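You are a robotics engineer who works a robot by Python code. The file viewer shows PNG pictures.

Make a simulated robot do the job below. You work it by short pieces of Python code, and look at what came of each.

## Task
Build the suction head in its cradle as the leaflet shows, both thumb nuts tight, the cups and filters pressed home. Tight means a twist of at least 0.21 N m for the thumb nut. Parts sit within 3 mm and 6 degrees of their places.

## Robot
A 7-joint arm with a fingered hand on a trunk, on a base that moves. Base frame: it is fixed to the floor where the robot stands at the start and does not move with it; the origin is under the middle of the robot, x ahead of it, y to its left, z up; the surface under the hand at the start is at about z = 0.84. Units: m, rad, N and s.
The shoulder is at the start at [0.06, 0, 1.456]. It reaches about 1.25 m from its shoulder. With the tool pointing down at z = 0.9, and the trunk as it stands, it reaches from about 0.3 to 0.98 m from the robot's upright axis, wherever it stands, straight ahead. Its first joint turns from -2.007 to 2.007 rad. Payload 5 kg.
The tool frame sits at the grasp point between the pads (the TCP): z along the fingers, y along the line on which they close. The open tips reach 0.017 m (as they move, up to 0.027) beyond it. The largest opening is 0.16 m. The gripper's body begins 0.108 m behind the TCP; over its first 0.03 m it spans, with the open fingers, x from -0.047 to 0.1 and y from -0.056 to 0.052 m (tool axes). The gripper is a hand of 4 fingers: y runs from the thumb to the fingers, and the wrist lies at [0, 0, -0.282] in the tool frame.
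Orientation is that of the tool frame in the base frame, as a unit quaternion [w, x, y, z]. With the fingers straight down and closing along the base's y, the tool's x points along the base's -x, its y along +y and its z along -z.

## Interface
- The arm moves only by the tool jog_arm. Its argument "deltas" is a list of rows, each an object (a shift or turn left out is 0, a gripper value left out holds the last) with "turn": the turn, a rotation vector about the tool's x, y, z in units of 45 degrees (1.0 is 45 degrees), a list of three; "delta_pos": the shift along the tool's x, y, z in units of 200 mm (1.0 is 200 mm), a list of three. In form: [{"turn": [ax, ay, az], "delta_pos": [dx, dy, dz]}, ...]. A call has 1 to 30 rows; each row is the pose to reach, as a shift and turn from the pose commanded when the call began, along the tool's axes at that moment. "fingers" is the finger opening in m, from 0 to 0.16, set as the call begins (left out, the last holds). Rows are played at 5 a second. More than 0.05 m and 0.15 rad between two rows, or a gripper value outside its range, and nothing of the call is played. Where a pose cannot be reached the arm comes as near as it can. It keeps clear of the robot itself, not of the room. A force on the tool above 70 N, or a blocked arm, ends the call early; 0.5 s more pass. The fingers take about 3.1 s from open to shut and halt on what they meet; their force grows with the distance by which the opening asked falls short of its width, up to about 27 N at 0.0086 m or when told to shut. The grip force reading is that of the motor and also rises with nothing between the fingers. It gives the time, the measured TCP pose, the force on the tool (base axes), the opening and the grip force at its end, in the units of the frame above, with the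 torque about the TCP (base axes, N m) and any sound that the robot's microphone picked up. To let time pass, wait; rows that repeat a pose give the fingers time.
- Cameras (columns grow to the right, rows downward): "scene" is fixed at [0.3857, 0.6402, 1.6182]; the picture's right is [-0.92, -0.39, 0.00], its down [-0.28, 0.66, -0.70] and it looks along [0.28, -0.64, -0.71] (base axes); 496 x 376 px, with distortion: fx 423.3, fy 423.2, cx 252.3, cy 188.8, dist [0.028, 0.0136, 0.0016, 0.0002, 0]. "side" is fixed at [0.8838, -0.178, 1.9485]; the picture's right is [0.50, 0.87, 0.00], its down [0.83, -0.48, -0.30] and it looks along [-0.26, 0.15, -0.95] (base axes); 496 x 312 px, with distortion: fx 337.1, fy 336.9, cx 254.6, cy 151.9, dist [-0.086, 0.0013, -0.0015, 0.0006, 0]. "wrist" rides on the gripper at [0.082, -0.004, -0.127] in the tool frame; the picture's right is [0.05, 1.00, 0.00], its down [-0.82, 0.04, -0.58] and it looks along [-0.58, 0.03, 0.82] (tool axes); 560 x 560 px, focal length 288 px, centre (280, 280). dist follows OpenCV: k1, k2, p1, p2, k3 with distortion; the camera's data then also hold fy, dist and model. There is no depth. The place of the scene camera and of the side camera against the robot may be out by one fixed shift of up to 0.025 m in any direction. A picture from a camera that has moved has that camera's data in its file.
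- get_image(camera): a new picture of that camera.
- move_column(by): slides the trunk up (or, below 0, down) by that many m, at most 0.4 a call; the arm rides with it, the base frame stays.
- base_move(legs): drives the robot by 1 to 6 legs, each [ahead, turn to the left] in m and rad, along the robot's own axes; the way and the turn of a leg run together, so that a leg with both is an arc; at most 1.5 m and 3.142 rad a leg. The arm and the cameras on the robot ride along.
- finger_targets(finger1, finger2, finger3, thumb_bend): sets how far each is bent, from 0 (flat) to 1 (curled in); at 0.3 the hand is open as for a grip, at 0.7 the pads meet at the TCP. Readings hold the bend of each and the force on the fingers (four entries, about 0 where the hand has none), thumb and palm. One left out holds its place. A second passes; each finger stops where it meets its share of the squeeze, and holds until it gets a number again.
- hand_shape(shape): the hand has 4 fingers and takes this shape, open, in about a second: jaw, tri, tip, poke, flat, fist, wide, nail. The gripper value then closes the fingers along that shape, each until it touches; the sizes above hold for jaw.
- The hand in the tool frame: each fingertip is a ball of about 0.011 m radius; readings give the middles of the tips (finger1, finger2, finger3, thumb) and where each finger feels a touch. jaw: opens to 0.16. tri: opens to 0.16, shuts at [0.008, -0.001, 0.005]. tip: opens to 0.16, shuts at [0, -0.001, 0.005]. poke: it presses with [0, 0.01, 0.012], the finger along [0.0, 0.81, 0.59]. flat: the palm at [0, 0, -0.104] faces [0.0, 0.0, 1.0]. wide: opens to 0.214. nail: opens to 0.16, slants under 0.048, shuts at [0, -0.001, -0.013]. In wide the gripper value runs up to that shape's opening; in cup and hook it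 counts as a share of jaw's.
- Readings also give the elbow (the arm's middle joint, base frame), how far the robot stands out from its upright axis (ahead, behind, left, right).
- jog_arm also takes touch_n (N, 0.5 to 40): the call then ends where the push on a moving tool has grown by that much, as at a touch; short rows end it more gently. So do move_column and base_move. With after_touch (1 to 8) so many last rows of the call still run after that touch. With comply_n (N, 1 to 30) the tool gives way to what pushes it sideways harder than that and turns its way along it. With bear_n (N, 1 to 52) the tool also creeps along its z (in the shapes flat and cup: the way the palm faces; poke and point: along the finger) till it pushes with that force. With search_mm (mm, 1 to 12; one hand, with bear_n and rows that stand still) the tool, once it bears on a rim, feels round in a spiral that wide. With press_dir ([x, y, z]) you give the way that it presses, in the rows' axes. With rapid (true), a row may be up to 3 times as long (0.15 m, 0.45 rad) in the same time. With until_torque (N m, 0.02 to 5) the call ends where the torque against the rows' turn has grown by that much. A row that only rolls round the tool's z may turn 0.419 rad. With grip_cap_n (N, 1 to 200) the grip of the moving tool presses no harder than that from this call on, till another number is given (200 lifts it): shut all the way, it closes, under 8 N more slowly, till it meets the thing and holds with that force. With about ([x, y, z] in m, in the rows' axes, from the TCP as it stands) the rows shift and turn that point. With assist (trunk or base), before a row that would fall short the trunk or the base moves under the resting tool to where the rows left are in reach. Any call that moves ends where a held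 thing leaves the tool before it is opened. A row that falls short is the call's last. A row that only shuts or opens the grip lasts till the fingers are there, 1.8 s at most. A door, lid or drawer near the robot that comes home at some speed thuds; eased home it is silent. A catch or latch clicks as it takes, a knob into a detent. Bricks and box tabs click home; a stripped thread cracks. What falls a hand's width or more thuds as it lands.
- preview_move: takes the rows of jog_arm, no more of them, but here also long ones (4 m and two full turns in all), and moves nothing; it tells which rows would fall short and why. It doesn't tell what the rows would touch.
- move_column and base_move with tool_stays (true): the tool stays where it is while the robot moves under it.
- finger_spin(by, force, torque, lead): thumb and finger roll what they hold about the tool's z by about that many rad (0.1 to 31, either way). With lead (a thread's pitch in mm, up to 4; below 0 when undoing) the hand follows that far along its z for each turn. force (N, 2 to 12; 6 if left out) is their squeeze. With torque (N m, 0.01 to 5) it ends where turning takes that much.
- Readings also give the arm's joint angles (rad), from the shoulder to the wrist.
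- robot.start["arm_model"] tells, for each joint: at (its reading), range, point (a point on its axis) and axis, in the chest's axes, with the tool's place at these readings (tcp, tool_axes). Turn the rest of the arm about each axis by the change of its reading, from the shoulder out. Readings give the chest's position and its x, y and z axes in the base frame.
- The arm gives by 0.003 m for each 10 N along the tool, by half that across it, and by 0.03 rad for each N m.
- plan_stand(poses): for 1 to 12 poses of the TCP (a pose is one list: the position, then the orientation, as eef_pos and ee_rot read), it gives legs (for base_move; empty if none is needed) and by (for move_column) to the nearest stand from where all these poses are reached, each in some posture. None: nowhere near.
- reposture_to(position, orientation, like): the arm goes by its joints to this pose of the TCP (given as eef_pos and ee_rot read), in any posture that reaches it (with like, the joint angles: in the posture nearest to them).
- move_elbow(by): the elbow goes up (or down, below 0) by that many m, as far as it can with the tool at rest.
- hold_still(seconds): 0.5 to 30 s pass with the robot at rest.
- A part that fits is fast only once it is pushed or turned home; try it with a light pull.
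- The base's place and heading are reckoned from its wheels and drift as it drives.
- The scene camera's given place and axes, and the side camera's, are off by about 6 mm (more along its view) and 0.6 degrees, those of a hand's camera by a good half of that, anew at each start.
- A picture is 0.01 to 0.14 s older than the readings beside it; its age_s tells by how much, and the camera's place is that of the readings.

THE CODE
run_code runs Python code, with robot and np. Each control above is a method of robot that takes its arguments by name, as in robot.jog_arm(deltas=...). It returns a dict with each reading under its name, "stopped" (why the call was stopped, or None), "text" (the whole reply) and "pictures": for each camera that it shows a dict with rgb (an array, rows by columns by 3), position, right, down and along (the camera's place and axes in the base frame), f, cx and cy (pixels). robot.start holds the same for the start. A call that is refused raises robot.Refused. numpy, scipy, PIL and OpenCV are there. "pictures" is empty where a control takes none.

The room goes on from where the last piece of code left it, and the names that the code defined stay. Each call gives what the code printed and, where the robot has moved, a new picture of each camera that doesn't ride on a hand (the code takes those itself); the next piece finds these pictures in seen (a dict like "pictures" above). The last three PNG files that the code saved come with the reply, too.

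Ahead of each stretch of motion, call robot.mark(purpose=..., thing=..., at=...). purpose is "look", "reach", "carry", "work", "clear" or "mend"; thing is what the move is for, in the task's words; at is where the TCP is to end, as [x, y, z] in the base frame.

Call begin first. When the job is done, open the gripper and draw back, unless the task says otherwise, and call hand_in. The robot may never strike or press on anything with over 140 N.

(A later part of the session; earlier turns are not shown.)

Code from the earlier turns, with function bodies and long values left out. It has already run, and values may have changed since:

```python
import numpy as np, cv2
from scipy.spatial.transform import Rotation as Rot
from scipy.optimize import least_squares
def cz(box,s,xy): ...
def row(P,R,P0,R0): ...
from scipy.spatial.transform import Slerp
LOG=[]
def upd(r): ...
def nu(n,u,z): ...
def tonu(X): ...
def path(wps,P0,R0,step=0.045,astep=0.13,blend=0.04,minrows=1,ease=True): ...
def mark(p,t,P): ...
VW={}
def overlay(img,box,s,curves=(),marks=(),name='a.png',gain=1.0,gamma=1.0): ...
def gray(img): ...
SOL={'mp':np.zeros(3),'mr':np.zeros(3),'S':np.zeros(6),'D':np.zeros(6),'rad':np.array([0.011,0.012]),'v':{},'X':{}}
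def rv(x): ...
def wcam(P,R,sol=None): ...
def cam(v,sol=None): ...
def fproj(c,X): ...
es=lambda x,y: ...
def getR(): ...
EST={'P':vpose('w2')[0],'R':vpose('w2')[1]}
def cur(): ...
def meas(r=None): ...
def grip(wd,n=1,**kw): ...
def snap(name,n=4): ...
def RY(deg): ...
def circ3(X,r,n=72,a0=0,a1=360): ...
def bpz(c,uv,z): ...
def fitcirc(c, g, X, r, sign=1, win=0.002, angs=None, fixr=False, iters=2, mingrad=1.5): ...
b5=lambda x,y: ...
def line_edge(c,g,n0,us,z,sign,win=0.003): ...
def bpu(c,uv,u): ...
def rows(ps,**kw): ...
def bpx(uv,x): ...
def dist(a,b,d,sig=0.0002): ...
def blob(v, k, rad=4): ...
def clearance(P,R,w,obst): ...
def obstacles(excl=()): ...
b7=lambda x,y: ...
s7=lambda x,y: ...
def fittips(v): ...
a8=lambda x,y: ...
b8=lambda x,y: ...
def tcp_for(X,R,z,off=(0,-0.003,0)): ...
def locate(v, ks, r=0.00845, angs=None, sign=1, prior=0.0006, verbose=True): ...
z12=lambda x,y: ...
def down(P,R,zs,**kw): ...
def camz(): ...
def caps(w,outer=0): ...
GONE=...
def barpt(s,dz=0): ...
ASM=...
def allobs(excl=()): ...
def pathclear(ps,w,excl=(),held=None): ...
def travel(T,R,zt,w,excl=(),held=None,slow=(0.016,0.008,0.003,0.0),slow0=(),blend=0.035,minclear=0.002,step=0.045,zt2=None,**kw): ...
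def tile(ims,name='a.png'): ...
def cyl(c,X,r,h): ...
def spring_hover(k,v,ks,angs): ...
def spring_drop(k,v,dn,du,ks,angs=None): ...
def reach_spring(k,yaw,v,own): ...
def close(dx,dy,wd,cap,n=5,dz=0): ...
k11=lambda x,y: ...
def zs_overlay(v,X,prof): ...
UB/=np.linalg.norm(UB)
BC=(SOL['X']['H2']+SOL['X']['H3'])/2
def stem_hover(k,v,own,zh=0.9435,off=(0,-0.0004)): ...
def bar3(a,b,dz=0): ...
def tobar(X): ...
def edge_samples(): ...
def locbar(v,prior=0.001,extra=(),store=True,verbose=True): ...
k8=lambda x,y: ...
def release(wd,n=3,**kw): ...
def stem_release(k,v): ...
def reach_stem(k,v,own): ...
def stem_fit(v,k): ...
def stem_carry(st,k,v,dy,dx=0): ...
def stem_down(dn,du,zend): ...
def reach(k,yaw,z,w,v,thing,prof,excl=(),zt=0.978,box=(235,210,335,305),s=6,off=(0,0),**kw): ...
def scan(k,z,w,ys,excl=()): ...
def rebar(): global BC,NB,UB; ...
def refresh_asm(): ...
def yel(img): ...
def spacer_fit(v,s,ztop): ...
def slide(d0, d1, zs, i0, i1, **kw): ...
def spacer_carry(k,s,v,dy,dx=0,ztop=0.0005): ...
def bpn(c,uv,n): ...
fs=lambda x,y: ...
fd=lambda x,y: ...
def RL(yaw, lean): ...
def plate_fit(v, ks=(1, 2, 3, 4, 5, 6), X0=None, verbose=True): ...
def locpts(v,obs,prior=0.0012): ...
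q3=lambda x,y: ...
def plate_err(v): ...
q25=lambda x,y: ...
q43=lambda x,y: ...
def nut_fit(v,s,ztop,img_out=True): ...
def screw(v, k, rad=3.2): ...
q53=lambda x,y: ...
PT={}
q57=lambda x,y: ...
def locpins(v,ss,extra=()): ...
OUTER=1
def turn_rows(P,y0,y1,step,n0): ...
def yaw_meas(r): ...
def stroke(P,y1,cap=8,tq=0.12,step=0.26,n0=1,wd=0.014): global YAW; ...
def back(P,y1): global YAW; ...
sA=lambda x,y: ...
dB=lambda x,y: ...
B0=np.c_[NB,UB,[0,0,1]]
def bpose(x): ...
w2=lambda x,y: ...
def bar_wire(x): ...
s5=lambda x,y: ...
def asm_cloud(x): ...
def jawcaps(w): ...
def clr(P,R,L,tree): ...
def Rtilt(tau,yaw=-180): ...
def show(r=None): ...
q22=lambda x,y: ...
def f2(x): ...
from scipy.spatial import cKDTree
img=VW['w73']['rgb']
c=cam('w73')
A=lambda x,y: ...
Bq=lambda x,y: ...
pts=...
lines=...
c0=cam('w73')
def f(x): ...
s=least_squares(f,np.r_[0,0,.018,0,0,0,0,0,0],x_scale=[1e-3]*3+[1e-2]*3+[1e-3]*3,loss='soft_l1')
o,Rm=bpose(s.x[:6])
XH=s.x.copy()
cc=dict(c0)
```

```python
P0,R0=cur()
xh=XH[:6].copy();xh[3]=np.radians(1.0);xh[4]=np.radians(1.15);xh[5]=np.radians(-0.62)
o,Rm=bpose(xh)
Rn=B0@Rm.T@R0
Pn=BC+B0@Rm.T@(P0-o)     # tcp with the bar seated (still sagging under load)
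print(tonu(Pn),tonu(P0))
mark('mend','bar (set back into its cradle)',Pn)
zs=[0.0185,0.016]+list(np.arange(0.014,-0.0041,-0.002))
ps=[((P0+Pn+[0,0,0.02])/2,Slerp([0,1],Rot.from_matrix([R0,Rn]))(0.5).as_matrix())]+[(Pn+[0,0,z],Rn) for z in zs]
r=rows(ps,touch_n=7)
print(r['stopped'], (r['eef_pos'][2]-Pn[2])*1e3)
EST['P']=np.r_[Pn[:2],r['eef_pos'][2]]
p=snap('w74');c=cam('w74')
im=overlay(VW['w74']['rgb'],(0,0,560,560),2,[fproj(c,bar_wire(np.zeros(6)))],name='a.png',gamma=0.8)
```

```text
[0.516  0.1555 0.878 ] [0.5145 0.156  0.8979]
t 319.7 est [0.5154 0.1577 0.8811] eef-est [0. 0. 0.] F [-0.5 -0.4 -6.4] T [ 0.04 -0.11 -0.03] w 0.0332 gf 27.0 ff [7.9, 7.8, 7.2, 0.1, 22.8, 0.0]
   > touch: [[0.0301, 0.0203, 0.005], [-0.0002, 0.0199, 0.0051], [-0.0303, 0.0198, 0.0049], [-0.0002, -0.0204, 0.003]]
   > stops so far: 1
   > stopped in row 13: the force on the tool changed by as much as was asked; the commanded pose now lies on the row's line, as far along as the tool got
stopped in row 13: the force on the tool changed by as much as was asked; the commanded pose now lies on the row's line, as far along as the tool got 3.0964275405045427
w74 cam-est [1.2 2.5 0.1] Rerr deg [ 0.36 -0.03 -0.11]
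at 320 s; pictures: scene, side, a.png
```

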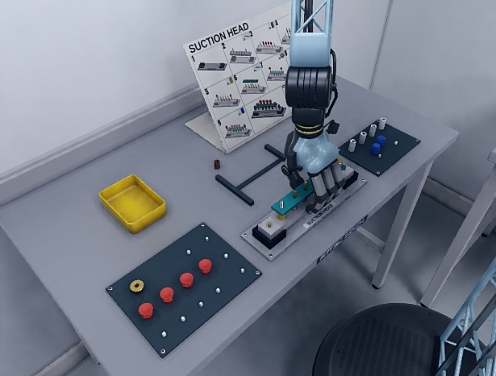

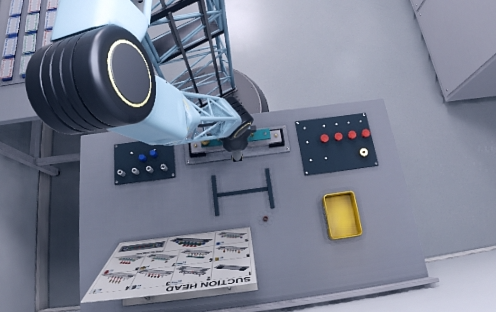

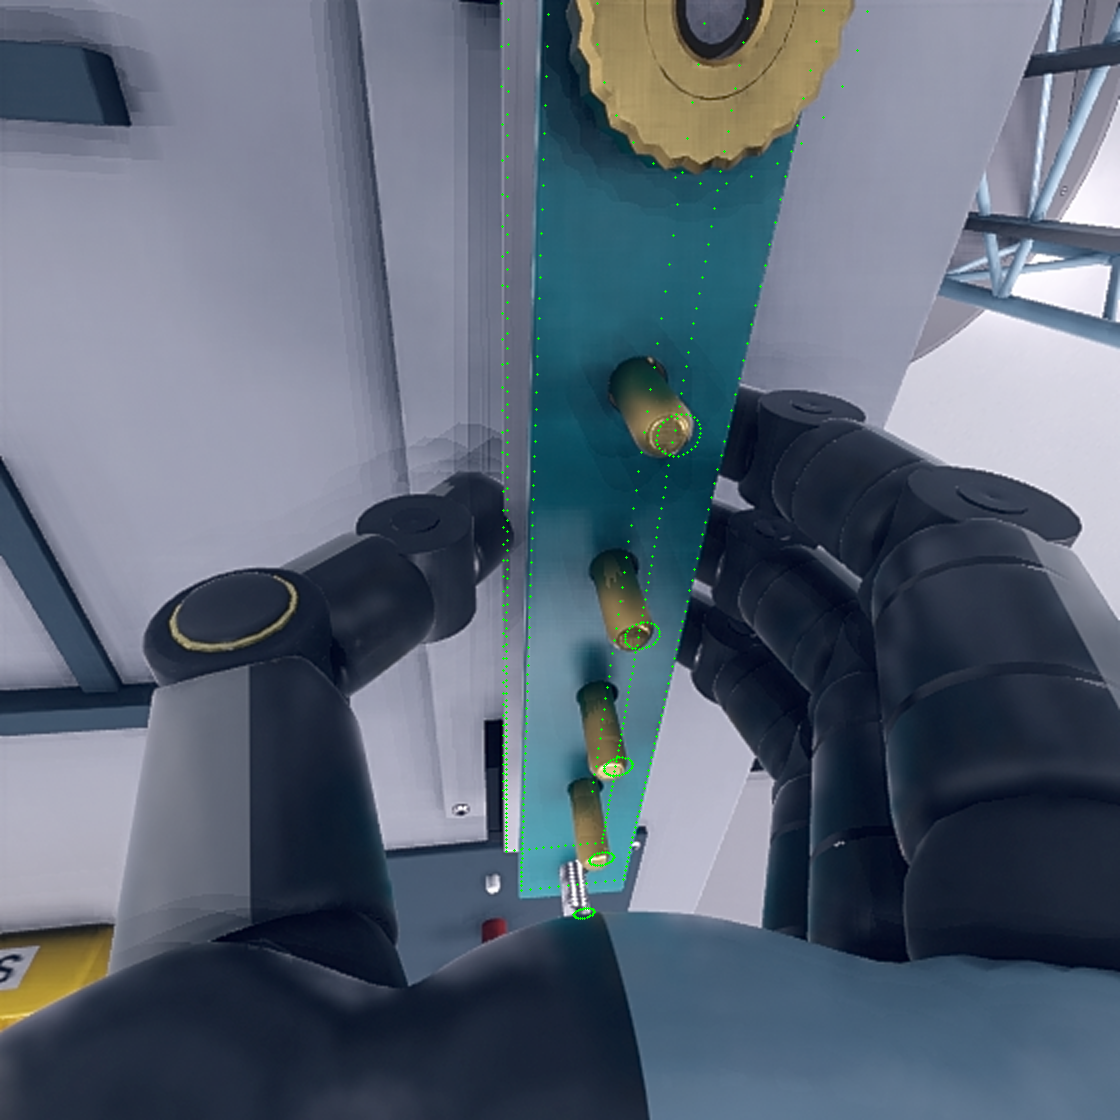

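```python
P0,R0=cur()
r=rows([(P0-[0,0,0.001],R0),(P0-[0,0,0.002],R0),(P0-[0,0,0.002],R0)])
F=np.array(r['contact_force'])
if abs(F[2])<5.5:
    mark('mend','bar (let go in its cradle)',cur()[0])
    r=release(0.062,n=3)
p=snap('w75');c=cam('w75')
im=overlay(VW['w75']['rgb'],(0,0,560,560),2,[fproj(c,bar_wire(np.zeros(6)))],name='a.png',gamma=0.8)
for L_ in LOG:
    if 270<L_['t']<305: print(L_['t'],'T',np.round(tonu(np.array(L_['torque'])),3),'F',np.round(tonu(np.array(L_['contact_force'])),1),'w',L_['gripper_width'],'gf',L_['gripper_force'],L_.get('finger forces'),'yaw',round(yaw_meas(L_),1),'z',L_['eef_pos'][2],(L_['stopped'] or '')[:40])
```

```text
t 320.4 est [0.516  0.1555 0.8791] eef-est [-0.7  2.1  1.7] F [-1.5  0.2  0.1] T [ 0.   -0.19 -0.05] w 0.0327 gf 27.3 ff [8.8, 8.4, 7.9, 0.0, 23.9, 0.1]
   > touch: [[0.0295, 0.02, 0.0049], [0.0001, 0.0199, 0.0044], [-0.0299, 0.0197, 0.0051], [-0.0002, -0.0197, 0.0041]]
   > stops so far: 1
t 323.6 est [0.516  0.1555 0.8791] eef-est [-0.2  1.8  2.1] F [ 0.7 -0.5 -0.1] T [-0.05 -0.03  0.  ] w 0.0613 gf 0.0 ff [0.0, 0.1, 0.0, 0.1, 0.0, 0.0]
   > mean force: [-0.38, 0.18, -1.17]
   > stops so far: 1
w75 cam-est [1.  2.7 2.6] Rerr deg [ 0.48 -0.13 -0.06]
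271.1 T [ 0.035 -0.007 -0.01 ] F [-0.7  1.1 -0.1] w 0.0337 gf 0.1 [0.1, 0.0, 0.0, 0.0, 0.1, 0.0] yaw -122.4 z 0.9371 
274.8 T [-0.012  0.028  0.16 ] F [-0.4 -0.1  0.3] w 0.0226 gf 8.0 [0.0, 8.3, 0.1, 0.0, 8.3, 0.0] yaw -231.7 z 0.9372 stopped in row 11: the torque grew by th
277.2 T [-0.003 -0.045 -0.02 ] F [-0.4  1.1 -0.1] w 0.0356 gf 0.0 [0.1, 0.0, 0.1, 0.1, 0.0, 0.0] yaw -160.0 z 0.9362 
285.8 T [0.031 0.056 0.21 ] F [0.  0.7 0. ] w 0.0188 gf 19.5 [0.0, 19.4, 0.0, 0.0, 19.1, 0.0] yaw -224.6 z 0.9361 
286.3 T [0.022 0.052 0.23 ] F [-0.2  0.3  0.4] w 0.0188 gf 20.5 [0.0, 19.5, 0.1, 0.0, 19.2, 0.0] yaw -224.6 z 0.9361 
289.0 T [ 0.043 -0.025 -0.03 ] F [ 0.5 -0.3  0.9] w 0.0366 gf 0.2 [0.1, 0.0, 0.0, 0.0, 0.0, 0.1] yaw -135.0 z 0.9369 
290.4 T [-0.015  0.037  0.1  ] F [-0.4 -0.3 -0.2] w 0.0213 gf 21.6 [0.1, 19.1, 0.1, 0.1, 18.6, 0.1] yaw -135.1 z 0.9349 
297.9 T [ 0.387 -0.565 -0.02 ] F [ 8.4 13.4 17. ] w 0.0178 gf 22.0 [0.0, 0.0, 0.1, 0.0, 0.1, 0.0] yaw -225.0 z 0.9365 
299.5 T [0.002 0.022 0.02 ] F [ 1.4 -0.4  1.9] w 0.0081 gf 0.1 [0.1, 1.9, 0.1, 0.0, 0.1, 0.1] yaw -225.2 z 0.9379 
300.1 T [0.009 0.004 0.01 ] F [-0.3 -0.4 -0.2] w 0.0087 gf 0.1 [0.0, 0.1, 0.1, 0.0, 0.0, 0.1] yaw -225.2 z 0.9379 stopped in row 1: the held thing left th
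303.1 T [-0.013  0.005  0.02 ] F [ 0.4 -0.   0.1] w 0.0076 gf 0.0 [0.0, 0.0, 0.0, 0.0, 0.1, 0.0] yaw -225.2 z 1.0359 the arm was blocked (the scanner: someth
304.0 T [ 0.028 -0.042 -0.03 ] F [-0.6 -0.2  0.4] w 0.1598 gf 0.0 [0.1, 0.0, 0.1, 0.1, 0.0, 0.1] yaw -225.2 z 1.0361
at 324 s; pictures: scene, side, a.png
```

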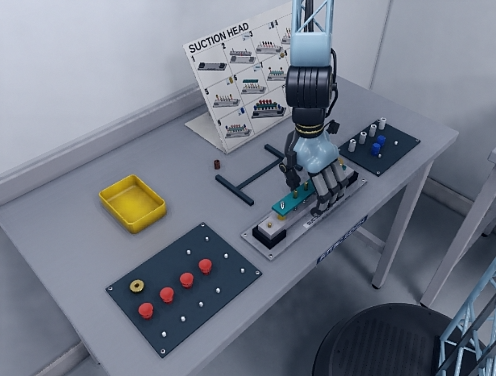

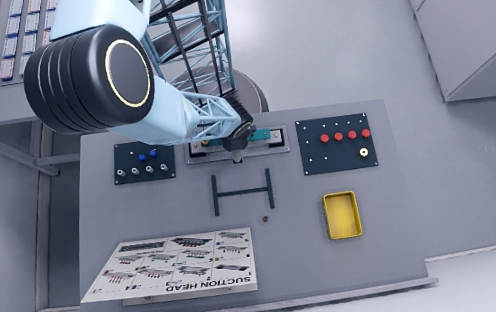

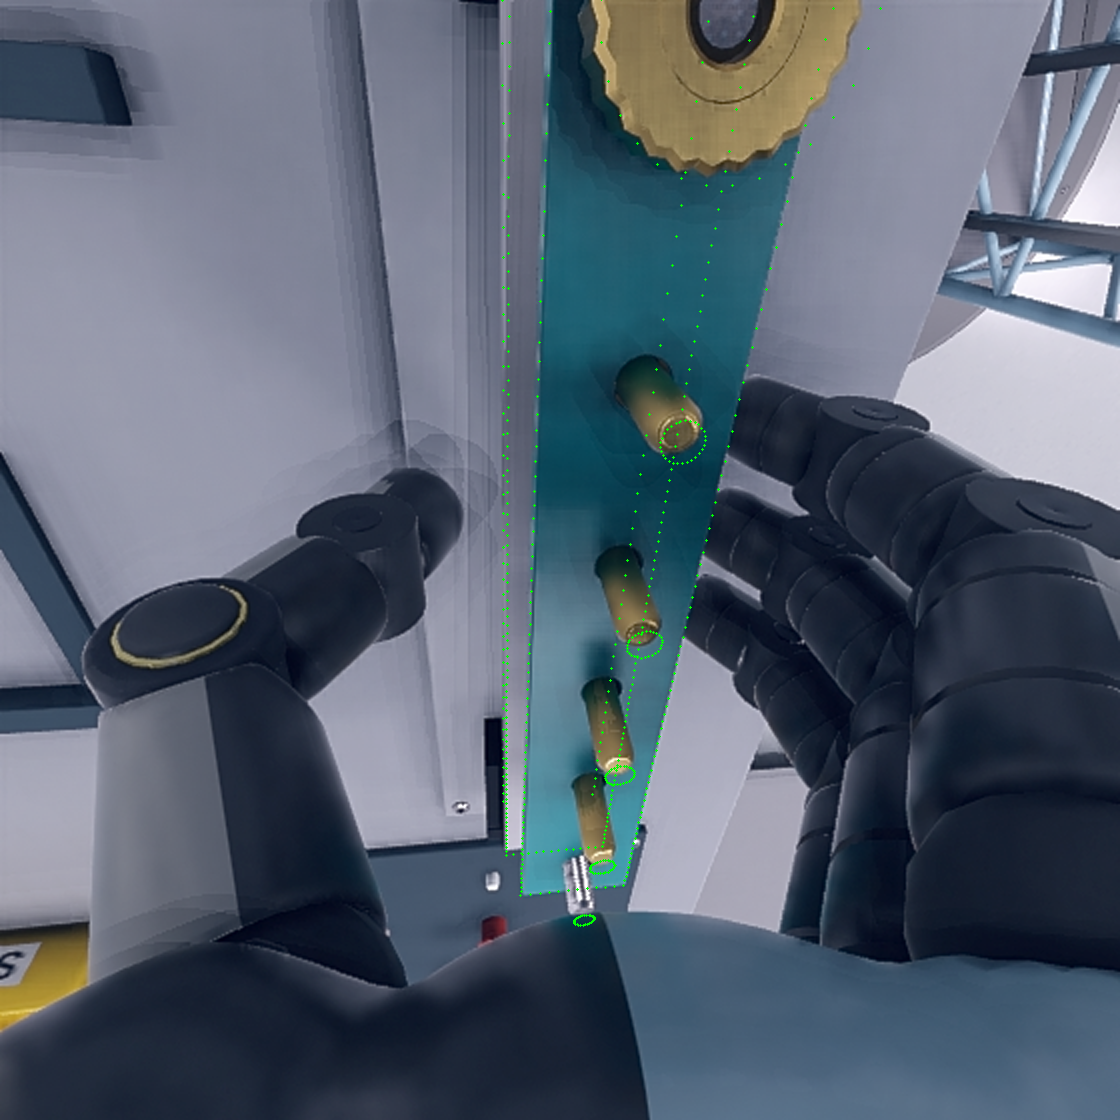

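```python
for L_ in LOG:
    if 225<L_['t']<300: 
        ft=np.array(L_['fingertips'])
        print(L_['t'],'Tz',round(L_['torque'][2],2),'F',np.round(tonu(np.array(L_['contact_force'])),1),'w',L_['gripper_width'],'gf',L_['gripper_force'],'yaw',round(yaw_meas(L_),1),'z',L_['eef_pos'][2],'f2',(ft[1]*1e3).round(1),'th',(ft[3]*1e3).round(1),'touch',L_.get('touch'))
print([ (k,round(np.degrees(np.arctan2(*(tonu(VW[k]['R'][:,1])[[1,0]]))),1),tonu(VW[k]['P']).tolist()) for k in list(VW)[-22:]])
```

```text
232.7 Tz 0.04 F [-0.5  0.2  0.5] w 0.0336 gf 0.0 yaw -182.7 z 0.9394 f2 [ 0.1 28.2  7. ] th [ -0.2 -29.6   4.6] touch None
233.2 Tz -0.03 F [-0.4  0.4 -0.4] w 0.0336 gf 0.0 yaw -182.7 z 0.9384 f2 [ 0.1 28.2  7. ] th [ -0.2 -29.6   4.6] touch None
235.4 Tz 0.02 F [ 2.1 -0.8  0.3] w 0.024 gf 8.0 yaw -232.1 z 0.9382 f2 [ 0.2 21.   5.7] th [  0.5 -23.6   4.1] touch [None, [-0.0007, 0.0129, 0.0062], None, [0.0012, -0.0137, 0.0035]]
238.0 Tz 0.0 F [ 0.1  0.5 -0.1] w 0.0347 gf 0.1 yaw -122.8 z 0.9379 f2 [-0.4 28.2  5.7] th [  0.5 -31.    3.9] touch None
240.9 Tz 0.02 F [0.5 0.6 0.3] w 0.0235 gf 7.9 yaw -232.1 z 0.9378 f2 [ 0.  21.4  5.9] th [  0.5 -24.3   3.8] touch [None, [-0.0002, 0.0132, 0.0061], None, [-0.0009, -0.014, 0.0043]]
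243.6 Tz -0.01 F [ 0.2 -0.3 -1.2] w 0.0346 gf 0.1 yaw -122.9 z 0.9368 f2 [ 0.4 28.4  5.6] th [  0.6 -29.9   4.4] touch None
246.4 Tz 0.04 F [ 0.6 -3.  -0.5] w 0.023 gf 8.1 yaw -232.5 z 0.9366 f2 [ 0.2 22.3  5.9] th [  0.  -23.6   5. ] touch [None, [-0.001, 0.0142, 0.0052], None, [0.0007, -0.0137, 0.0038]]
249.0 Tz 0.03 F [ 0.2 -0.7 -0.6] w 0.035 gf 0.0 yaw -122.6 z 0.9379 f2 [-0.4 27.4  6.2] th [  0.  -30.    3.8] touch None
251.8 Tz 0.0 F [-0.2  0.6 -0.4] w 0.0222 gf 7.7 yaw -232.2 z 0.9374 f2 [-0.7 20.8  6. ] th [ -0.1 -23.5   4.6] touch [None, [0.0012, 0.0127, 0.0057], None, [-0.0008, -0.014, 0.0041]]
254.4 Tz -0.02 F [-0.4 -0.7  0. ] w 0.0342 gf 0.1 yaw -122.7 z 0.9376 f2 [ 0.3 27.8  7.5] th [  0.7 -30.2   3.3] touch None
257.5 Tz 0.03 F [-0.3 -0.5 -0.2] w 0.0225 gf 7.9 yaw -232.0 z 0.9382 f2 [ 0.  22.   5.3] th [ -0.2 -23.9   4.9] touch [None, [-0.0001, 0.0146, 0.0054], None, [0.0005, -0.014, 0.0042]]
260.0 Tz 0.0 F [-0.6  0.4 -0.1] w 0.0336 gf 0.0 yaw -122.7 z 0.9378 f2 [-0.1 27.6  6.8] th [ -0.6 -29.9   3.7] touch None
262.9 Tz 0.0 F [-0.4 -0.5  0.5] w 0.0239 gf 7.9 yaw -232.1 z 0.9379 f2 [-0.3 22.2  5.6] th [  0.2 -24.    3.7] touch [None, [0.0003, 0.0131, 0.006], None, [-0.0009, -0.0136, 0.0041]]
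265.6 Tz 0.02 F [-0.   0.5  0.6] w 0.0344 gf 0.0 yaw -123.1 z 0.9384 f2 [ 0.3 27.4  6.7] th [ -0.4 -30.    3.6] touch None
268.6 Tz 0.05 F [ 0.2 -0.2 -0.7] w 0.0231 gf 7.5 yaw -232.3 z 0.9379 f2 [-0.4 22.5  6.6] th [  0.  -24.3   2.9] touch [None, [-0.0005, 0.0126, 0.0058], None, [0.0009, -0.0144, 0.0041]]
271.1 Tz -0.01 F [-0.7  1.1 -0.1] w 0.0337 gf 0.1 yaw -122.4 z 0.9371 f2 [-0.9 27.6  6.7] th [  0.2 -29.9   3.8] touch None
274.8 Tz 0.16 F [-0.4 -0.1  0.3] w 0.0226 gf 8.0 yaw -231.7 z 0.9372 f2 [-0.1 21.3  6.4] th [  0.7 -23.6   4.1] touch [None, [-0.0011, 0.0148, 0.0063], None, [0.0026, -0.0137, 0.0041]]
277.2 Tz -0.02 F [-0.4  1.1 -0.1] w 0.0356 gf 0.0 yaw -160.0 z 0.9362 f2 [-0.6 28.5  5.8] th [ -0.3 -29.7   4.4] touch None
285.8 Tz 0.21 F [0.  0.7 0. ] w 0.0188 gf 19.5 yaw -224.6 z 0.9361 f2 [ 0.  18.5  5. ] th [  0.1 -20.8   3. ] touch [None, [-0.0016, 0.0128, 0.0046], None, [0.0011, -0.0142, 0.0032]]
286.3 Tz 0.23 F [-0.2  0.3  0.4] w 0.0188 gf 20.5 yaw -224.6 z 0.9361 f2 [ 0.  18.5  5. ] th [  0.1 -20.8   3. ] touch [None, [-0.0015, 0.0131, 0.0047], None, [0.0008, -0.0134, 0.0027]]
289.0 Tz -0.03 F [ 0.5 -0.3  0.9] w 0.0366 gf 0.2 yaw -135.0 z 0.9369 f2 [-0.2 28.   6.2] th [  0.2 -30.1   3.9] touch None
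290.4 Tz 0.1 F [-0.4 -0.3 -0.2] w 0.0213 gf 21.6 yaw -135.1 z 0.9349 f2 [ 0.4 18.1  5.1] th [ -0.5 -20.9   3.5] touch [None, [-0.0015, 0.014, 0.0051], None, [0.0011, -0.0131, 0.0029]]
297.9 Tz -0.02 F [ 8.4 13.4 17. ] w 0.0178 gf 22.0 yaw -225.0 z 0.9365 f2 [-0.1 15.8  4.1] th [ -0.2 -15.9   1.8] touch None
299.5 Tz 0.02 F [ 1.4 -0.4  1.9] w 0.0081 gf 0.1 yaw -225.2 z 0.9379 f2 [-0.1 14.   5.9] th [  0.  -16.5   3.7] touch [None, [0.0067, 0.0214, 0.0134], None, None]
[('w54', np.float64(-60.0), [0.5998342217654454, 0.5242262758454268, 0.87]), ('w55', np.float64(-60.0), [0.5999940293865808, 0.5245494809261837, 0.865]), ('w56', np.float64(-60.0), [0.5999940293865808, 0.5245494809261837, 0.865]), ('w57', np.float64(-0.5), [0.5145530484003195, 0.06297991397268238, 0.954]), ('w58', np.float64(-0.3), [0.5143530484003194, 0.06357991397268235, 0.9413]), ('w59', np.float64(177.2), [0.5143530484003194, 0.06357991397268235, 0.9394]), ('w60', np.float64(127.9), [0.5143530484003194, 0.06357991397268235, 0.9372]), ('w61', np.float64(127.6), [0.5152530484003194, 0.06377991397268236, 0.9368000000000001]), ('w62', np.float64(128.4), [0.5152530484003194, 0.06377991397268236, 0.9368000000000001]), ('w63', np.float64(-135.1), [0.5143, 0.06349999999999999, 0.9358]), ('w64', np.float64(134.7), [0.5143, 0.06349999999999999, 0.9358]), ('w65', np.float64(134.7), [0.5143, 0.06349999999999999, 0.9358]), ('w66', np.float64(134.7), [0.5143, 0.06349999999999999, 0.9358]), ('w67', np.float64(134.7), [0.5142753718122849, 0.0633160083397826, 0.9366871439666583]), ('w68', np.float64(134.7), [0.5149663765149125, 0.06596878852231067, 0.9379]), ('w69', np.float64(179.8), [0.4538698679654405, 0.15772406536261663, 0.9203384955188243]), ('w70', np.float64(179.8), [0.4538698679654405, 0.15772406536261663, 0.9203384955188243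]), ('w71', np.float64(179.9), [0.5053527446472045, 0.15688125519704382, 0.8863835889791957]), ('w72', np.float64(179.8), [0.5053527446472045, 0.15688125519704382, 0.8863835889791957]), ('w73', np.float64(179.4), [0.5145186742306096, 0.15595986026896097, 0.8978850572207414]), ('w74', np.float64(-180.0), [0.5160132528245684, 0.15554828288877512, 0.8811]), ('w75', np.float64(-179.9), [0.5160132528245684, 0.15554828288877512, 0.8791])]
at 324 s; pictures: none, as the robot has not moved
```

```python
EST['P']=EST['P']+[0,0,0.002]
VW['w75']['P']=EST['P'].copy()
P0,R0=cur()
T=nu(0.520,0.185,1.0);Rr=RY(-172)
tu=cKDTree(asm_cloud(np.zeros(6)))
ps=[(P0+[0,0,0.004],R0)]+path([(np.r_[P0[:2],0.965],R0),(T,Rr)],P0+[0,0,0.004],R0,step=0.03,blend=0.02)
print([clr(P,R,jawcaps(0.061),tu)[0] for P,R in ps])
mark('clear','bar',T)
r=rows(ps)
r=upd(robot.hand_shape(shape='tip'));show(r)
p=snap('w76');c=cam('w76')
im=overlay(VW['w76']['rgb'],(0,0,560,560),2,[fproj(c,bar_wire(np.zeros(6)))],marks=[fproj(c,X)[0] for k,X in SOL['X'].items() if k.startswith(('cr_','tA'))],name='a.png',gamma=0.8)
```

```text
[np.float64(8.2), np.float64(13.3), np.float64(13.4), np.float64(27.0), np.float64(38.7), np.float64(46.8), np.float64(51.3)]
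t 325.5 est [0.52  0.185 1.   ] eef-est [-0.1  3.6 -2.2] F [-0.4 -0.9  0. ] T [ 0.02  0.05 -0.03] w 0.0618 gf 0.1 ff [0.0, 0.0, 0.0, 0.1, 0.1, 0.0]
   > stops so far: 1
t 326.4 est [0.52  0.185 1.   ] eef-est [-0.   3.1 -2.4] F [ 0.  -0.6 -0.1] T [-0.   -0.02 -0.02] w 0.1594 gf 0.0 ff [0.0, 0.1, 0.0, 0.1, 0.0, 0.1]
   > stops so far: 1
w76 cam-est [ 0.7  1.4 -2.8] Rerr deg [0.09 0.21 0.18]
at 326 s; pictures: scene, side, a.png
```

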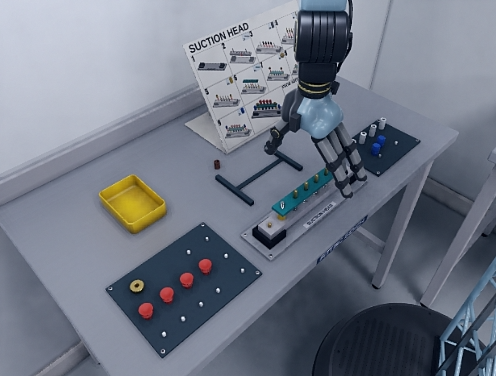

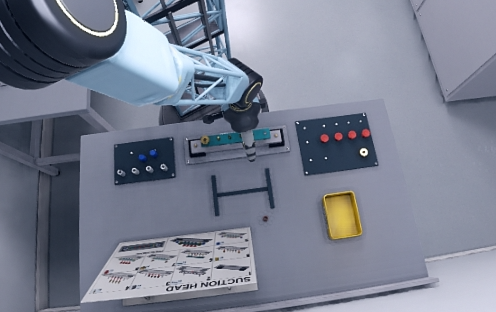

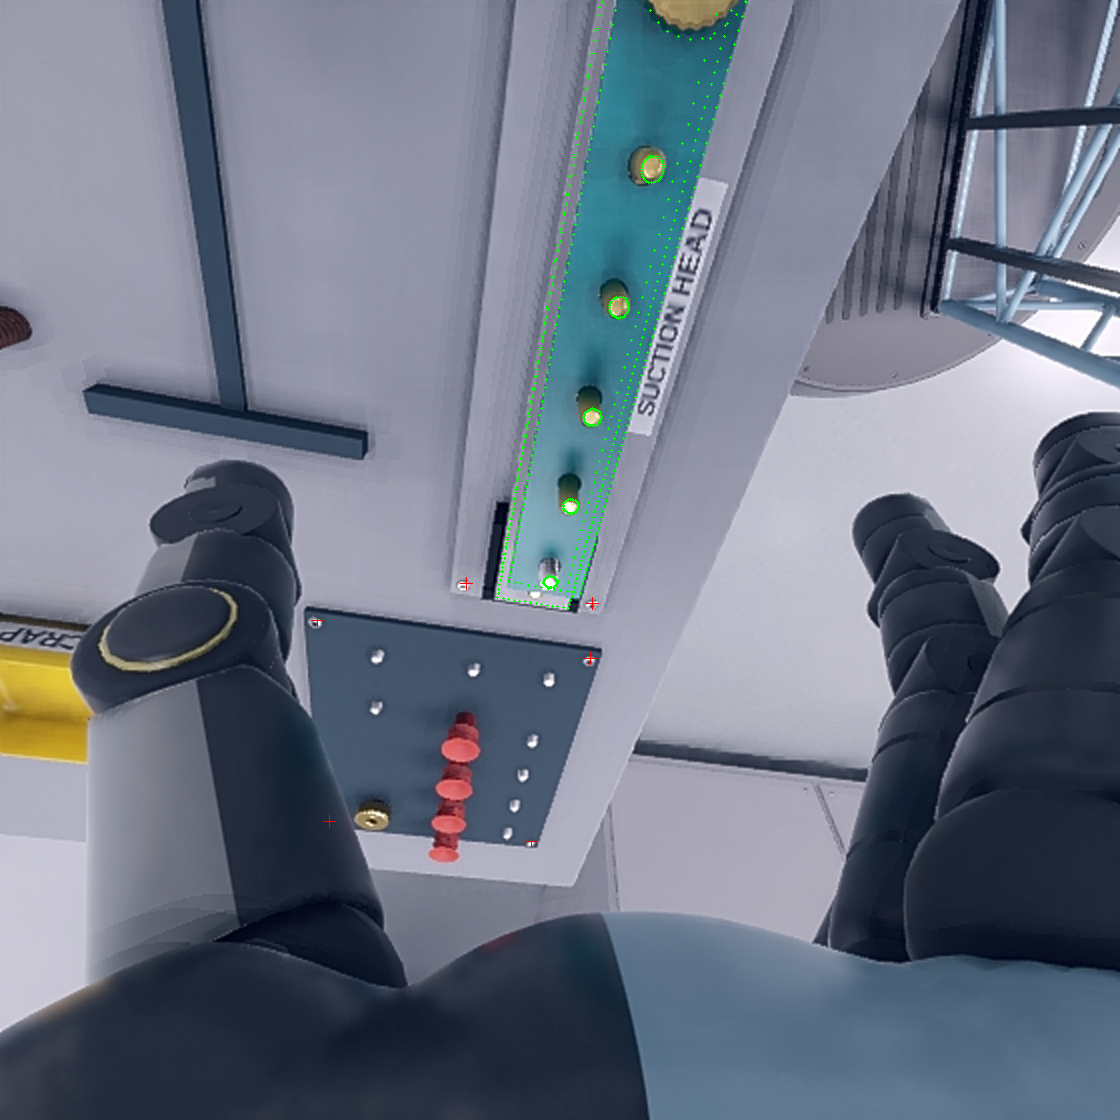

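```python
c=cam('w76');img=VW['w76']['rgb']
a=overlay(img,(215,235,315,340),9,[fproj(c,bar_wire(np.zeros(6)))],marks=[fproj(c,X)[0] for k,X in SOL['X'].items() if k.startswith(('cr_','tA'))],name='a.png',gamma=0.8)
b=overlay(img,(270,0,390,175),6,[fproj(c,bar_wire(np.zeros(6)))],name='b.png',gamma=0.8)
b=overlay(img,(145,295,280,440),7,[],marks=[fproj(c,X)[0] for k,X in SOL['X'].items() if k.startswith(('cr_','tA','nut2','cup'))],name='c.png',gamma=0.8)
print({k:tonu(X).round(4).tolist() for k,X in SOL['X'].items()})
print(tonu(meas()-EST['P'])*1e3)
print({k:np.round(tobar(X)*1e3,1).tolist() for k,X in PT.items()})
```

```text
{'cr_a': [0.5551, 0.3285, 0.8486], 'cr_b': [0.4757, 0.3292, 0.8485], 'cr_c': [0.4737, -0.0107, 0.8486], 'cr_d': [0.5539, -0.0116, 0.8486], 'tA1': [0.6461, 0.3775, 0.8468], 'tA2': [0.4657, 0.3786, 0.8468], 'tA3': [0.4672, 0.6187, 0.8468], 'tA4': [0.6477, 0.617, 0.8467], 'tB1': [0.5924, -0.0657, 0.8468], 'tB2': [0.4645, -0.0652, 0.8468], 'nipR': [0.7152, 0.024, 0.8787], 'nipL': [0.7165, 0.2912, 0.88], 'h1': [0.7153, 0.1033, 0.8735], 'h2': [0.7155, 0.1394, 0.8735], 'h3': [0.7157, 0.1753, 0.8735], 'h4': [0.7159, 0.2113, 0.8736], 'studR': [0.715, 0.0614, 0.9223], 'studL': [0.7163, 0.2535, 0.9223], 'nut1': [0.5998, 0.5242, 0.8616], 'nut2': [0.6062, 0.5796, 0.8616], 'sp1': [0.5997, 0.4618, 0.8727], 'sp2': [0.4987, 0.5633, 0.8727], 'cup1': [0.5422, 0.4542, 0.8739], 'cup2': [0.5425, 0.5022, 0.874], 'cup3': [0.5429, 0.5503, 0.8739], 'cup4': [0.5442, 0.5978, 0.874], 's1': [0.6171, 0.421, 0.8676], 's2': [0.5753, 0.4123, 0.8676], 's3': [0.5408, 0.412, 0.8676], 's4': [0.4898, 0.4187, 0.8676], 'f1': [0.5154, -0.1225, 0.8755], 'f2': [0.5245, -0.1601, 0.8756], 'st1': [0.5685, -0.0898, 0.9152], 'st2': [0.5681, -0.1374, 0.9152], 'st3': [0.5681, -0.1861, 0.9153], 'st4':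 [0.5677, -0.2341, 0.9153], 'p1': [0.9571, 0.3382, 0.846], 'p2': [0.9592, 0.3803, 0.846], 'p3': [0.9611, 0.4163, 0.846], 'p4': [0.9629, 0.4521, 0.846], 'p5': [0.9647, 0.4879, 0.846], 'p6': [0.9668, 0.5299, 0.846], 'lfBL': [0.7956, 0.1666, 0.8438], 'lfTL': [0.9497, 0.1646, 1.1015], 'lfBR': [0.7929, -0.253, 0.8446], 'brown': [0.7771, 0.2197, 0.8608], 'tB4': [0.5913, -0.2577, 0.8467], 'barRn': [0.695, 0.0081, 0.8736], 'barRf': [0.735, 0.0076, 0.8737], 'barRnb': [0.6924, 0.0066, 0.8565], 'barLf': [0.7362, 0.3071, 0.8735], 'barLn': [0.6969, 0.3069, 0.8736], 'pkR_fo_in': [0.5418, 0.0508, 0.8694], 'pkR_fi_in': [0.5351, 0.0524, 0.8659], 'pkR_fo_end': [0.5417, -0.0013, 0.8707], 'pkR_fo_endb': [0.5416, -0.001, 0.8476], 'pkR_fl': [0.5341, 0.0472, 0.8653], 'pkR_no_end': [0.4864, -0.0007, 0.8707], 'rail1': [0.6137, 0.0738, 0.8504], 'rail1b': [0.6132, 0.0623, 0.8407], 'xr': [0.6725, 0.0772, 0.8461], 'railL1': [0.6114, 0.2539, 0.8451], 'H2': [0.5144, 0.141, 0.8814], 'H3': [0.5147, 0.177, 0.8814], 'H4': [0.5149, 0.213, 0.8814], 'H1': [0.5142, 0.105, 0.8815]}
[-0.025   1.508  -3.9128]
{-0.054: [0.1, -54.1, 56.0], -0.018: [0.0, -17.9, 56.0], 0.018: [0.0, 17.9, 56.0], 0.054: [0.0, 53.6, 56.0]}
at 326 s; pictures: a.png, b.png, c.png
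```

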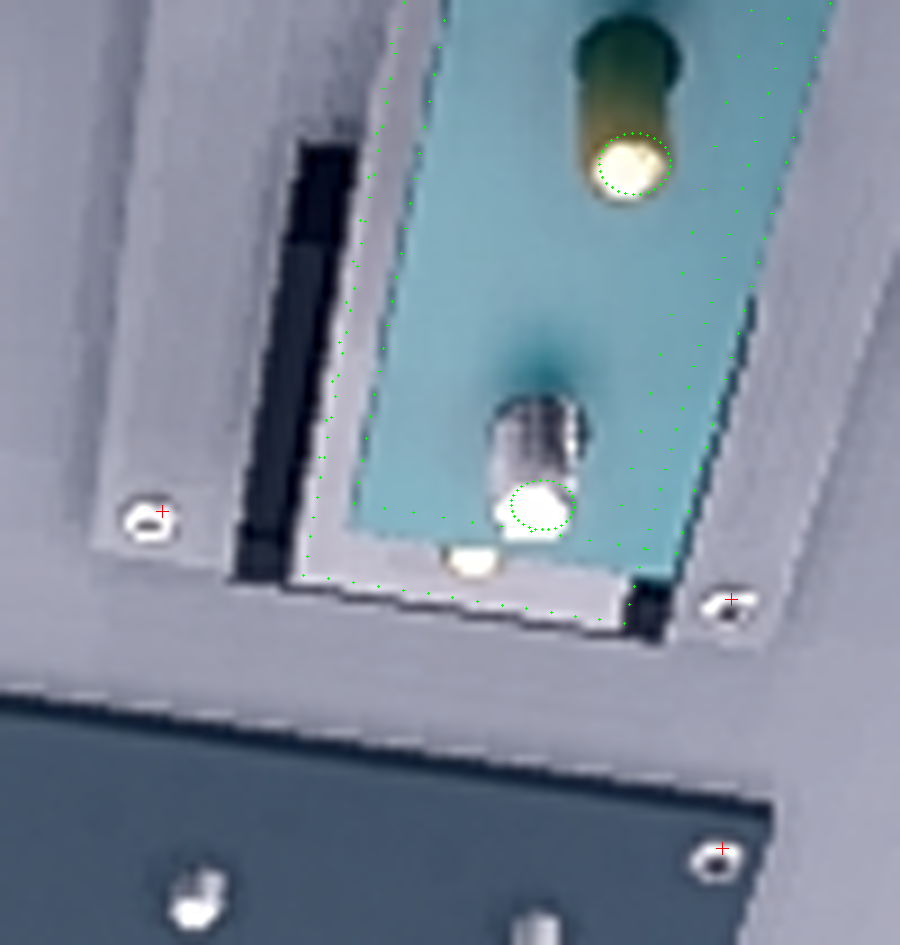

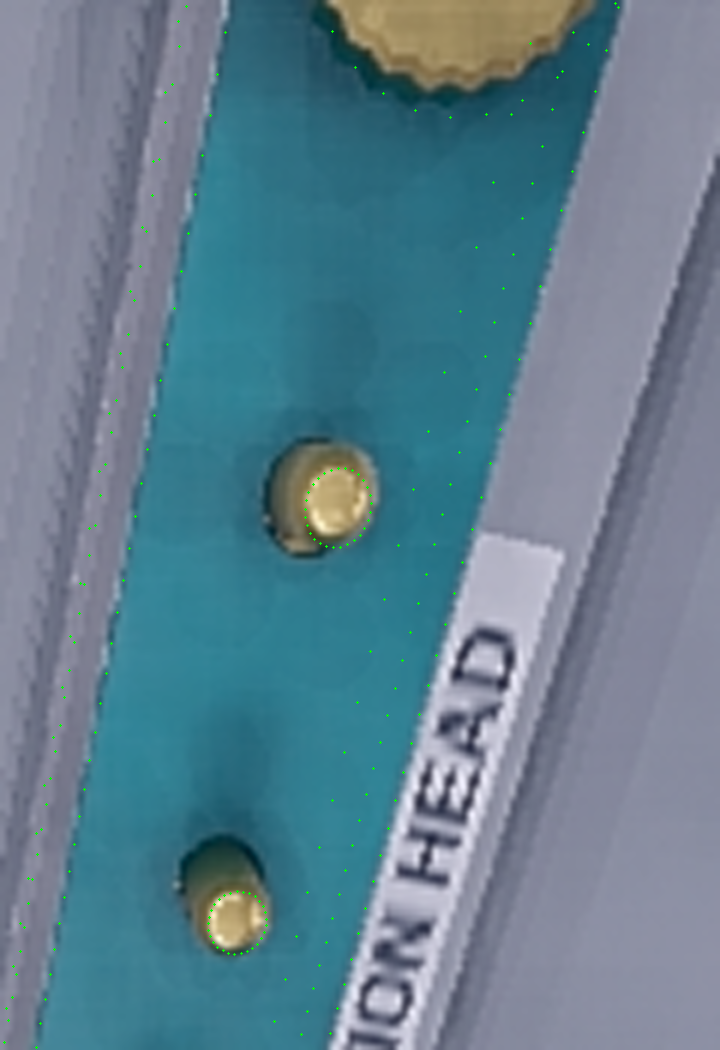

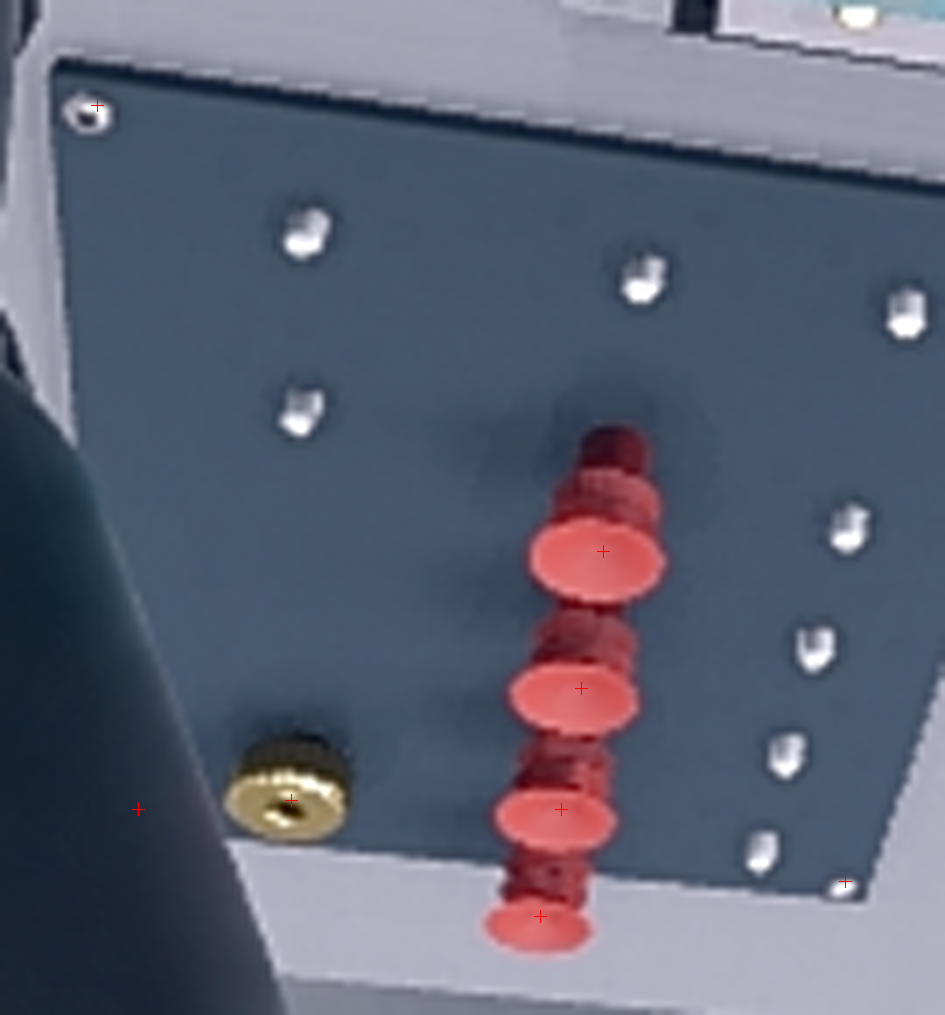

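```python
A=lambda x,y:np.array([(x+.5)/9-.5+215,(y+.5)/9-.5+235])
Bq=lambda x,y:np.array([(x+.5)/6-.5+270,(y+.5)/6-.5])
Cq=lambda x,y:np.array([(x+.5)/7-.5+145,(y+.5)/7-.5+295])
XX=SOL['X']
lm=[(XX['cr_a'],A(149,522),.3),(XX['cr_b'],A(729,608),.3),(XX['tA2'],A(716,861),.3),(XX['tA1'],Cq(88,114),.3),(XX['tA3'],Cq(843,889),.5),
    (XX['nut2'],Cq(286,809),.4),(XX['cup1'],Cq(597,561),.4),(XX['cup2'],Cq(574,699),.4),(XX['cup3'],Cq(556,821),.4),(XX['cup4'],Cq(538,927),.4)]
bp=[((0,.054,.056),A(627,169),.6),((0,.096,.0497),A(535,512),.4),((0,-.054,.056),Bq(336,500),.6),((0,-.018,.056),Bq(236,920),.6),((.02,.15,0),A(291,582),.5),((-.02,.15,0),A(618,632),.5)]
bl=[((.02,0,0),A(364,100)),((.02,0,0),A(305,450)),((.02,0,0),Bq(160,100)),((.02,0,0),Bq(66,600))]
SOL['v']['w76']=np.zeros(6);c0=cam('w76')
def f(x):
    cc=wcam(VW['w76']['P']+x[:3],rv(x[3:6])@VW['w76']['R']);o,Rm=bpose(np.r_[x[6],x[7],0,0,0,x[8]]);res=[]
    for X,uv,s in lm: res+=list((fproj(cc,X)[0]-uv)/s)
    for X,uv,s in bp: res+=list((fproj(cc,o+Rm@np.array(X))[0]-uv)/s)
    for X,uv in bl:
        q=fproj(cc,np.array([o+Rm@(np.array(X)+[0,d,0]) for d in(-.05,.05)]));t=q[1]-q[0];t/=np.linalg.norm(t)
        res.append((t[0]*(uv-q[0])[1]-t[1]*(uv-q[0])[0])/0.6)
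    return np.r_[res,x[:3]/0.002,x[3:6]/0.002]
s=least_squares(f,np.zeros(9),x_scale=1e-3,loss='soft_l1')
print('hand',np.round(tonu(s.x[:3])*1e3,2),np.round(tonu(np.degrees(s.x[3:6])),2),'bar',np.round(s.x[6:8]*1e3,2),np.degrees(s.x[8]));print(np.round(s.fun,1))
print(np.round(np.sqrt(np.diag(np.linalg.inv(s.jac.T@s.jac)))*1e3,2))
print(GONE, list(ASM), OUTER)
```

```text
hand [-0.82 -0.02 -2.4 ] [-0.01  0.06 -0.04] bar [-0.   -0.68] -0.13084341874760388
[ 1.3 -0.1 -1.4  0.5  0.5 -0.8 -0.2  0.2 -0.3  0.4 -0.2  0.5  0.2  0.   0.6 -0.1  0.  -0.5 -1.  -0.4 -0.4  0.1 -0.8  0.4 -0.4 -0.5 -1.  -0.1  0.3
 -0.1 -0.6 -0.3  2.3  1.9  0.5  2.3 -0.4  0.1 -1.2  0.1  0.6 -0.3]
[0.56 0.48 0.53 1.44 1.91 1.45 0.54 0.43 2.58]
{'s3', 'st2', 'st1', 'sp1', 's2', 'st3', 'st4', 's1', 's4', 'sp2', 'nut1'} ['studL', 'studR', 'S1', 'nipL', 'nipR', 'S2', 'S3', 'yt0_0', 'yt0_1', 'yt0_2', 'yt0_3', 'yt1_0', 'yt1_1', 'yt1_2', 'yt1_3', 'yt2_0', 'yt2_1', 'yt2_2', 'yt2_3', 'yt3_0', 'yt3_1', 'yt3_2', 'yt3_3', 'yt4_0', 'yt4_1', 'yt4_2', 'yt4_3', 'yt5_0', 'yt5_1', 'yt5_2', 'yt5_3', 'yt6_0', 'yt6_1', 'yt6_2', 'yt6_3', 'yt7_0', 'yt7_1', 'yt7_2', 'yt7_3', 'yt8_0', 'yt8_1', 'yt8_2', 'yt8_3', 'yt9_0', 'yt9_1', 'yt9_2', 'yt9_3', 'yt10_0', 'yt10_1', 'yt10_2', 'yt10_3', 'S4', 'hold1', 'C4', 'P4', 'holdst2', 'C3', 'P3', 'holdst3', 'C2', 'P2', 'holdst4', 'C1', 'P1', 'spR', 'spL', 'plate', 'plate0', 'plate1', 'plate2', 'plate3', 'plate4', 'plate5', 'plate6', 'plate7', 'plate8', 'plate9', 'plate10', 'plate11', 'plate12'] 1
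at 326 s; pictures: none, as the robot has not moved
```

```python
SOL['v']['w76']=s.x[:6].copy()
EST['P']=EST['P']+nu(-0.0006,0,-0.0024)
db=-0.0006*UB;BC=BC+db
for k in PT: PT[k]=PT[k]+db
scan('nut2',0.865,0.038,[-75,-66,-58,-50,-42])
R=RY(-58);T=tcp_for(SOL['X']['nut2'],R,0.865,(0,-0.0008))
P0,R0=cur()
ps=path([(np.r_[T[:2],0.945],R),(T+[0,0,0.016],R)],P0,R0,0.045,0.135,0.04,ease=False)
ps=[((P0+ps[0][0])/2,Slerp([0,1],Rot.from_matrix([R0,ps[0][1]]))(0.5).as_matrix())]+ps+[(T+[0,0,d],R) for d in (0.008,0.003,0)]
print(len(ps),pathclear(ps,0.038,['nut2']),pathclear(ps[:10],0.12,['nut2']))
pv=robot.preview_move(deltas=[row(P,R_,P0,R0) for P,R_ in ps]);print(pv['text'])
print([tonu(p[0]).round(3).tolist() for p in ps])
```

```text
nut2 -75:9.7(peg7,5) -66:16.7(peg7,5) -58:16.0(cup4,3) -50:9.1(yt0_3,6) -42:3.1(yt0_3,6)
21 (np.float64(0.0160315719204083), 'cup4', 3, 20) (np.float64(0.033114718913878585), 'studL', 0, 6)
every row is in reach
fingertips at the last pose, as now bent (base frame): [[0.832, 0.193, 0.872], [0.798, 0.216, 0.857], [0.773, 0.183, 0.873], [0.768, 0.393, 0.859]]
[[0.522, 0.198, 0.996], [0.525, 0.211, 0.994], [0.531, 0.237, 0.991], [0.537, 0.263, 0.987], [0.542, 0.289, 0.984], [0.548, 0.315, 0.98], [0.554, 0.341, 0.977], [0.56, 0.367, 0.973], [0.565, 0.393, 0.97], [0.571, 0.418, 0.966], [0.577, 0.444, 0.963], [0.583, 0.47, 0.959], [0.588, 0.496, 0.956], [0.594, 0.522, 0.953], [0.599, 0.542, 0.95], [0.6, 0.55, 0.948], [0.606, 0.576, 0.924], [0.607, 0.579, 0.881], [0.607, 0.579, 0.873], [0.607, 0.579, 0.868], [0.607, 0.579, 0.865]]
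at 326 s; pictures: scene, side
```

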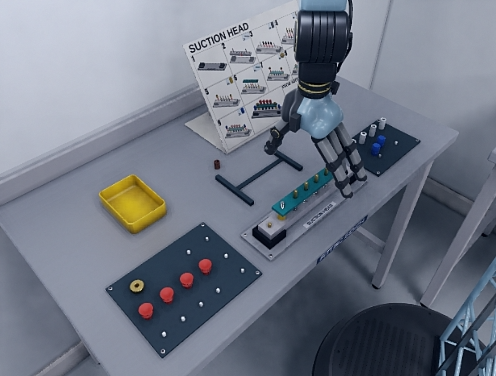

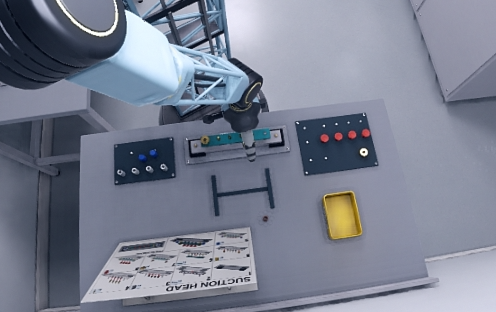

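```python
mark('reach','thumb nut',T)
ps=path([(np.r_[T[:2],0.945],R),(T+[0,0,0.030],R)],P0,R0,0.036,0.135,0.04,ease=False)
ps=[((P0+ps[0][0])/2,Slerp([0,1],Rot.from_matrix([R0,ps[0][1]]))(0.5).as_matrix())]+ps+[(T+[0,0,d],R) for d in (0.016,0.008,0.0035,0.0015)]
print(len(ps),pathclear(ps,0.038,['nut2']))
r=rows(ps,fingers=0.038,grip_cap_n=10)
p=snap('w77');c=cam('w77');X=SOL['X']['nut2']
Xh,rr,E,e=fitcirc(c,gray(p['rgb']),X,0.0046,1,0.0025,iters=4)
print('hole',np.round(tonu(Xh-X)*1e3,2),rr,e,'tool',np.round(R.T@(Xh-EST['P'])*1e3,2))
Xo,ro,E2,e2=fitcirc(c,gray(p['rgb']),Xh,0.0138,-1,0.0015,iters=3);print('rim',np.round(tonu(Xo-X)*1e3,2),ro,e2)
im=overlay(p['rgb'],(200,180,370,330),6,zs_overlay('w77',X,[(X[2],0.014),(X[2],0.0046),(X[2]-0.0105,0.014)]),name='a.png',gamma=0.8)
im=overlay(p['rgb'],(0,0,560,560),2,[],marks=[fproj(c,X)[0] for k,X in SOL['X'].items() if k.startswith(('cr_','tA','cup'))],name='b.png',gamma=0.8)
```

```text
22 (np.float64(0.01650161802953118), 'cup4', 3, 21)
t 331.3 est [0.6067 0.5789 0.8665] eef-est [ 0.8  2.6 -0.2] F [-0.4  0.3  0.1] T [ 0.01 -0.05 -0.01] w 0.0383 gf 0.1 ff [0.1, 0.0, 0.0, 0.1, 0.0, 0.1]
   > stops so far: 1
w77 cam-est [ 0.9  2.1 -1.1] Rerr deg [ 0.05 -0.01 -0.12]
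hole [-0.71 -1.11  0.  ] 0.004839523463175318 0.05473611116617099 tool [-1.19 -0.24  4.93]
rim [-0.02 -0.55  0.  ] 0.01342366488558838 0.2636010580376403
at 331 s; pictures: scene, side, a.png, b.png
```

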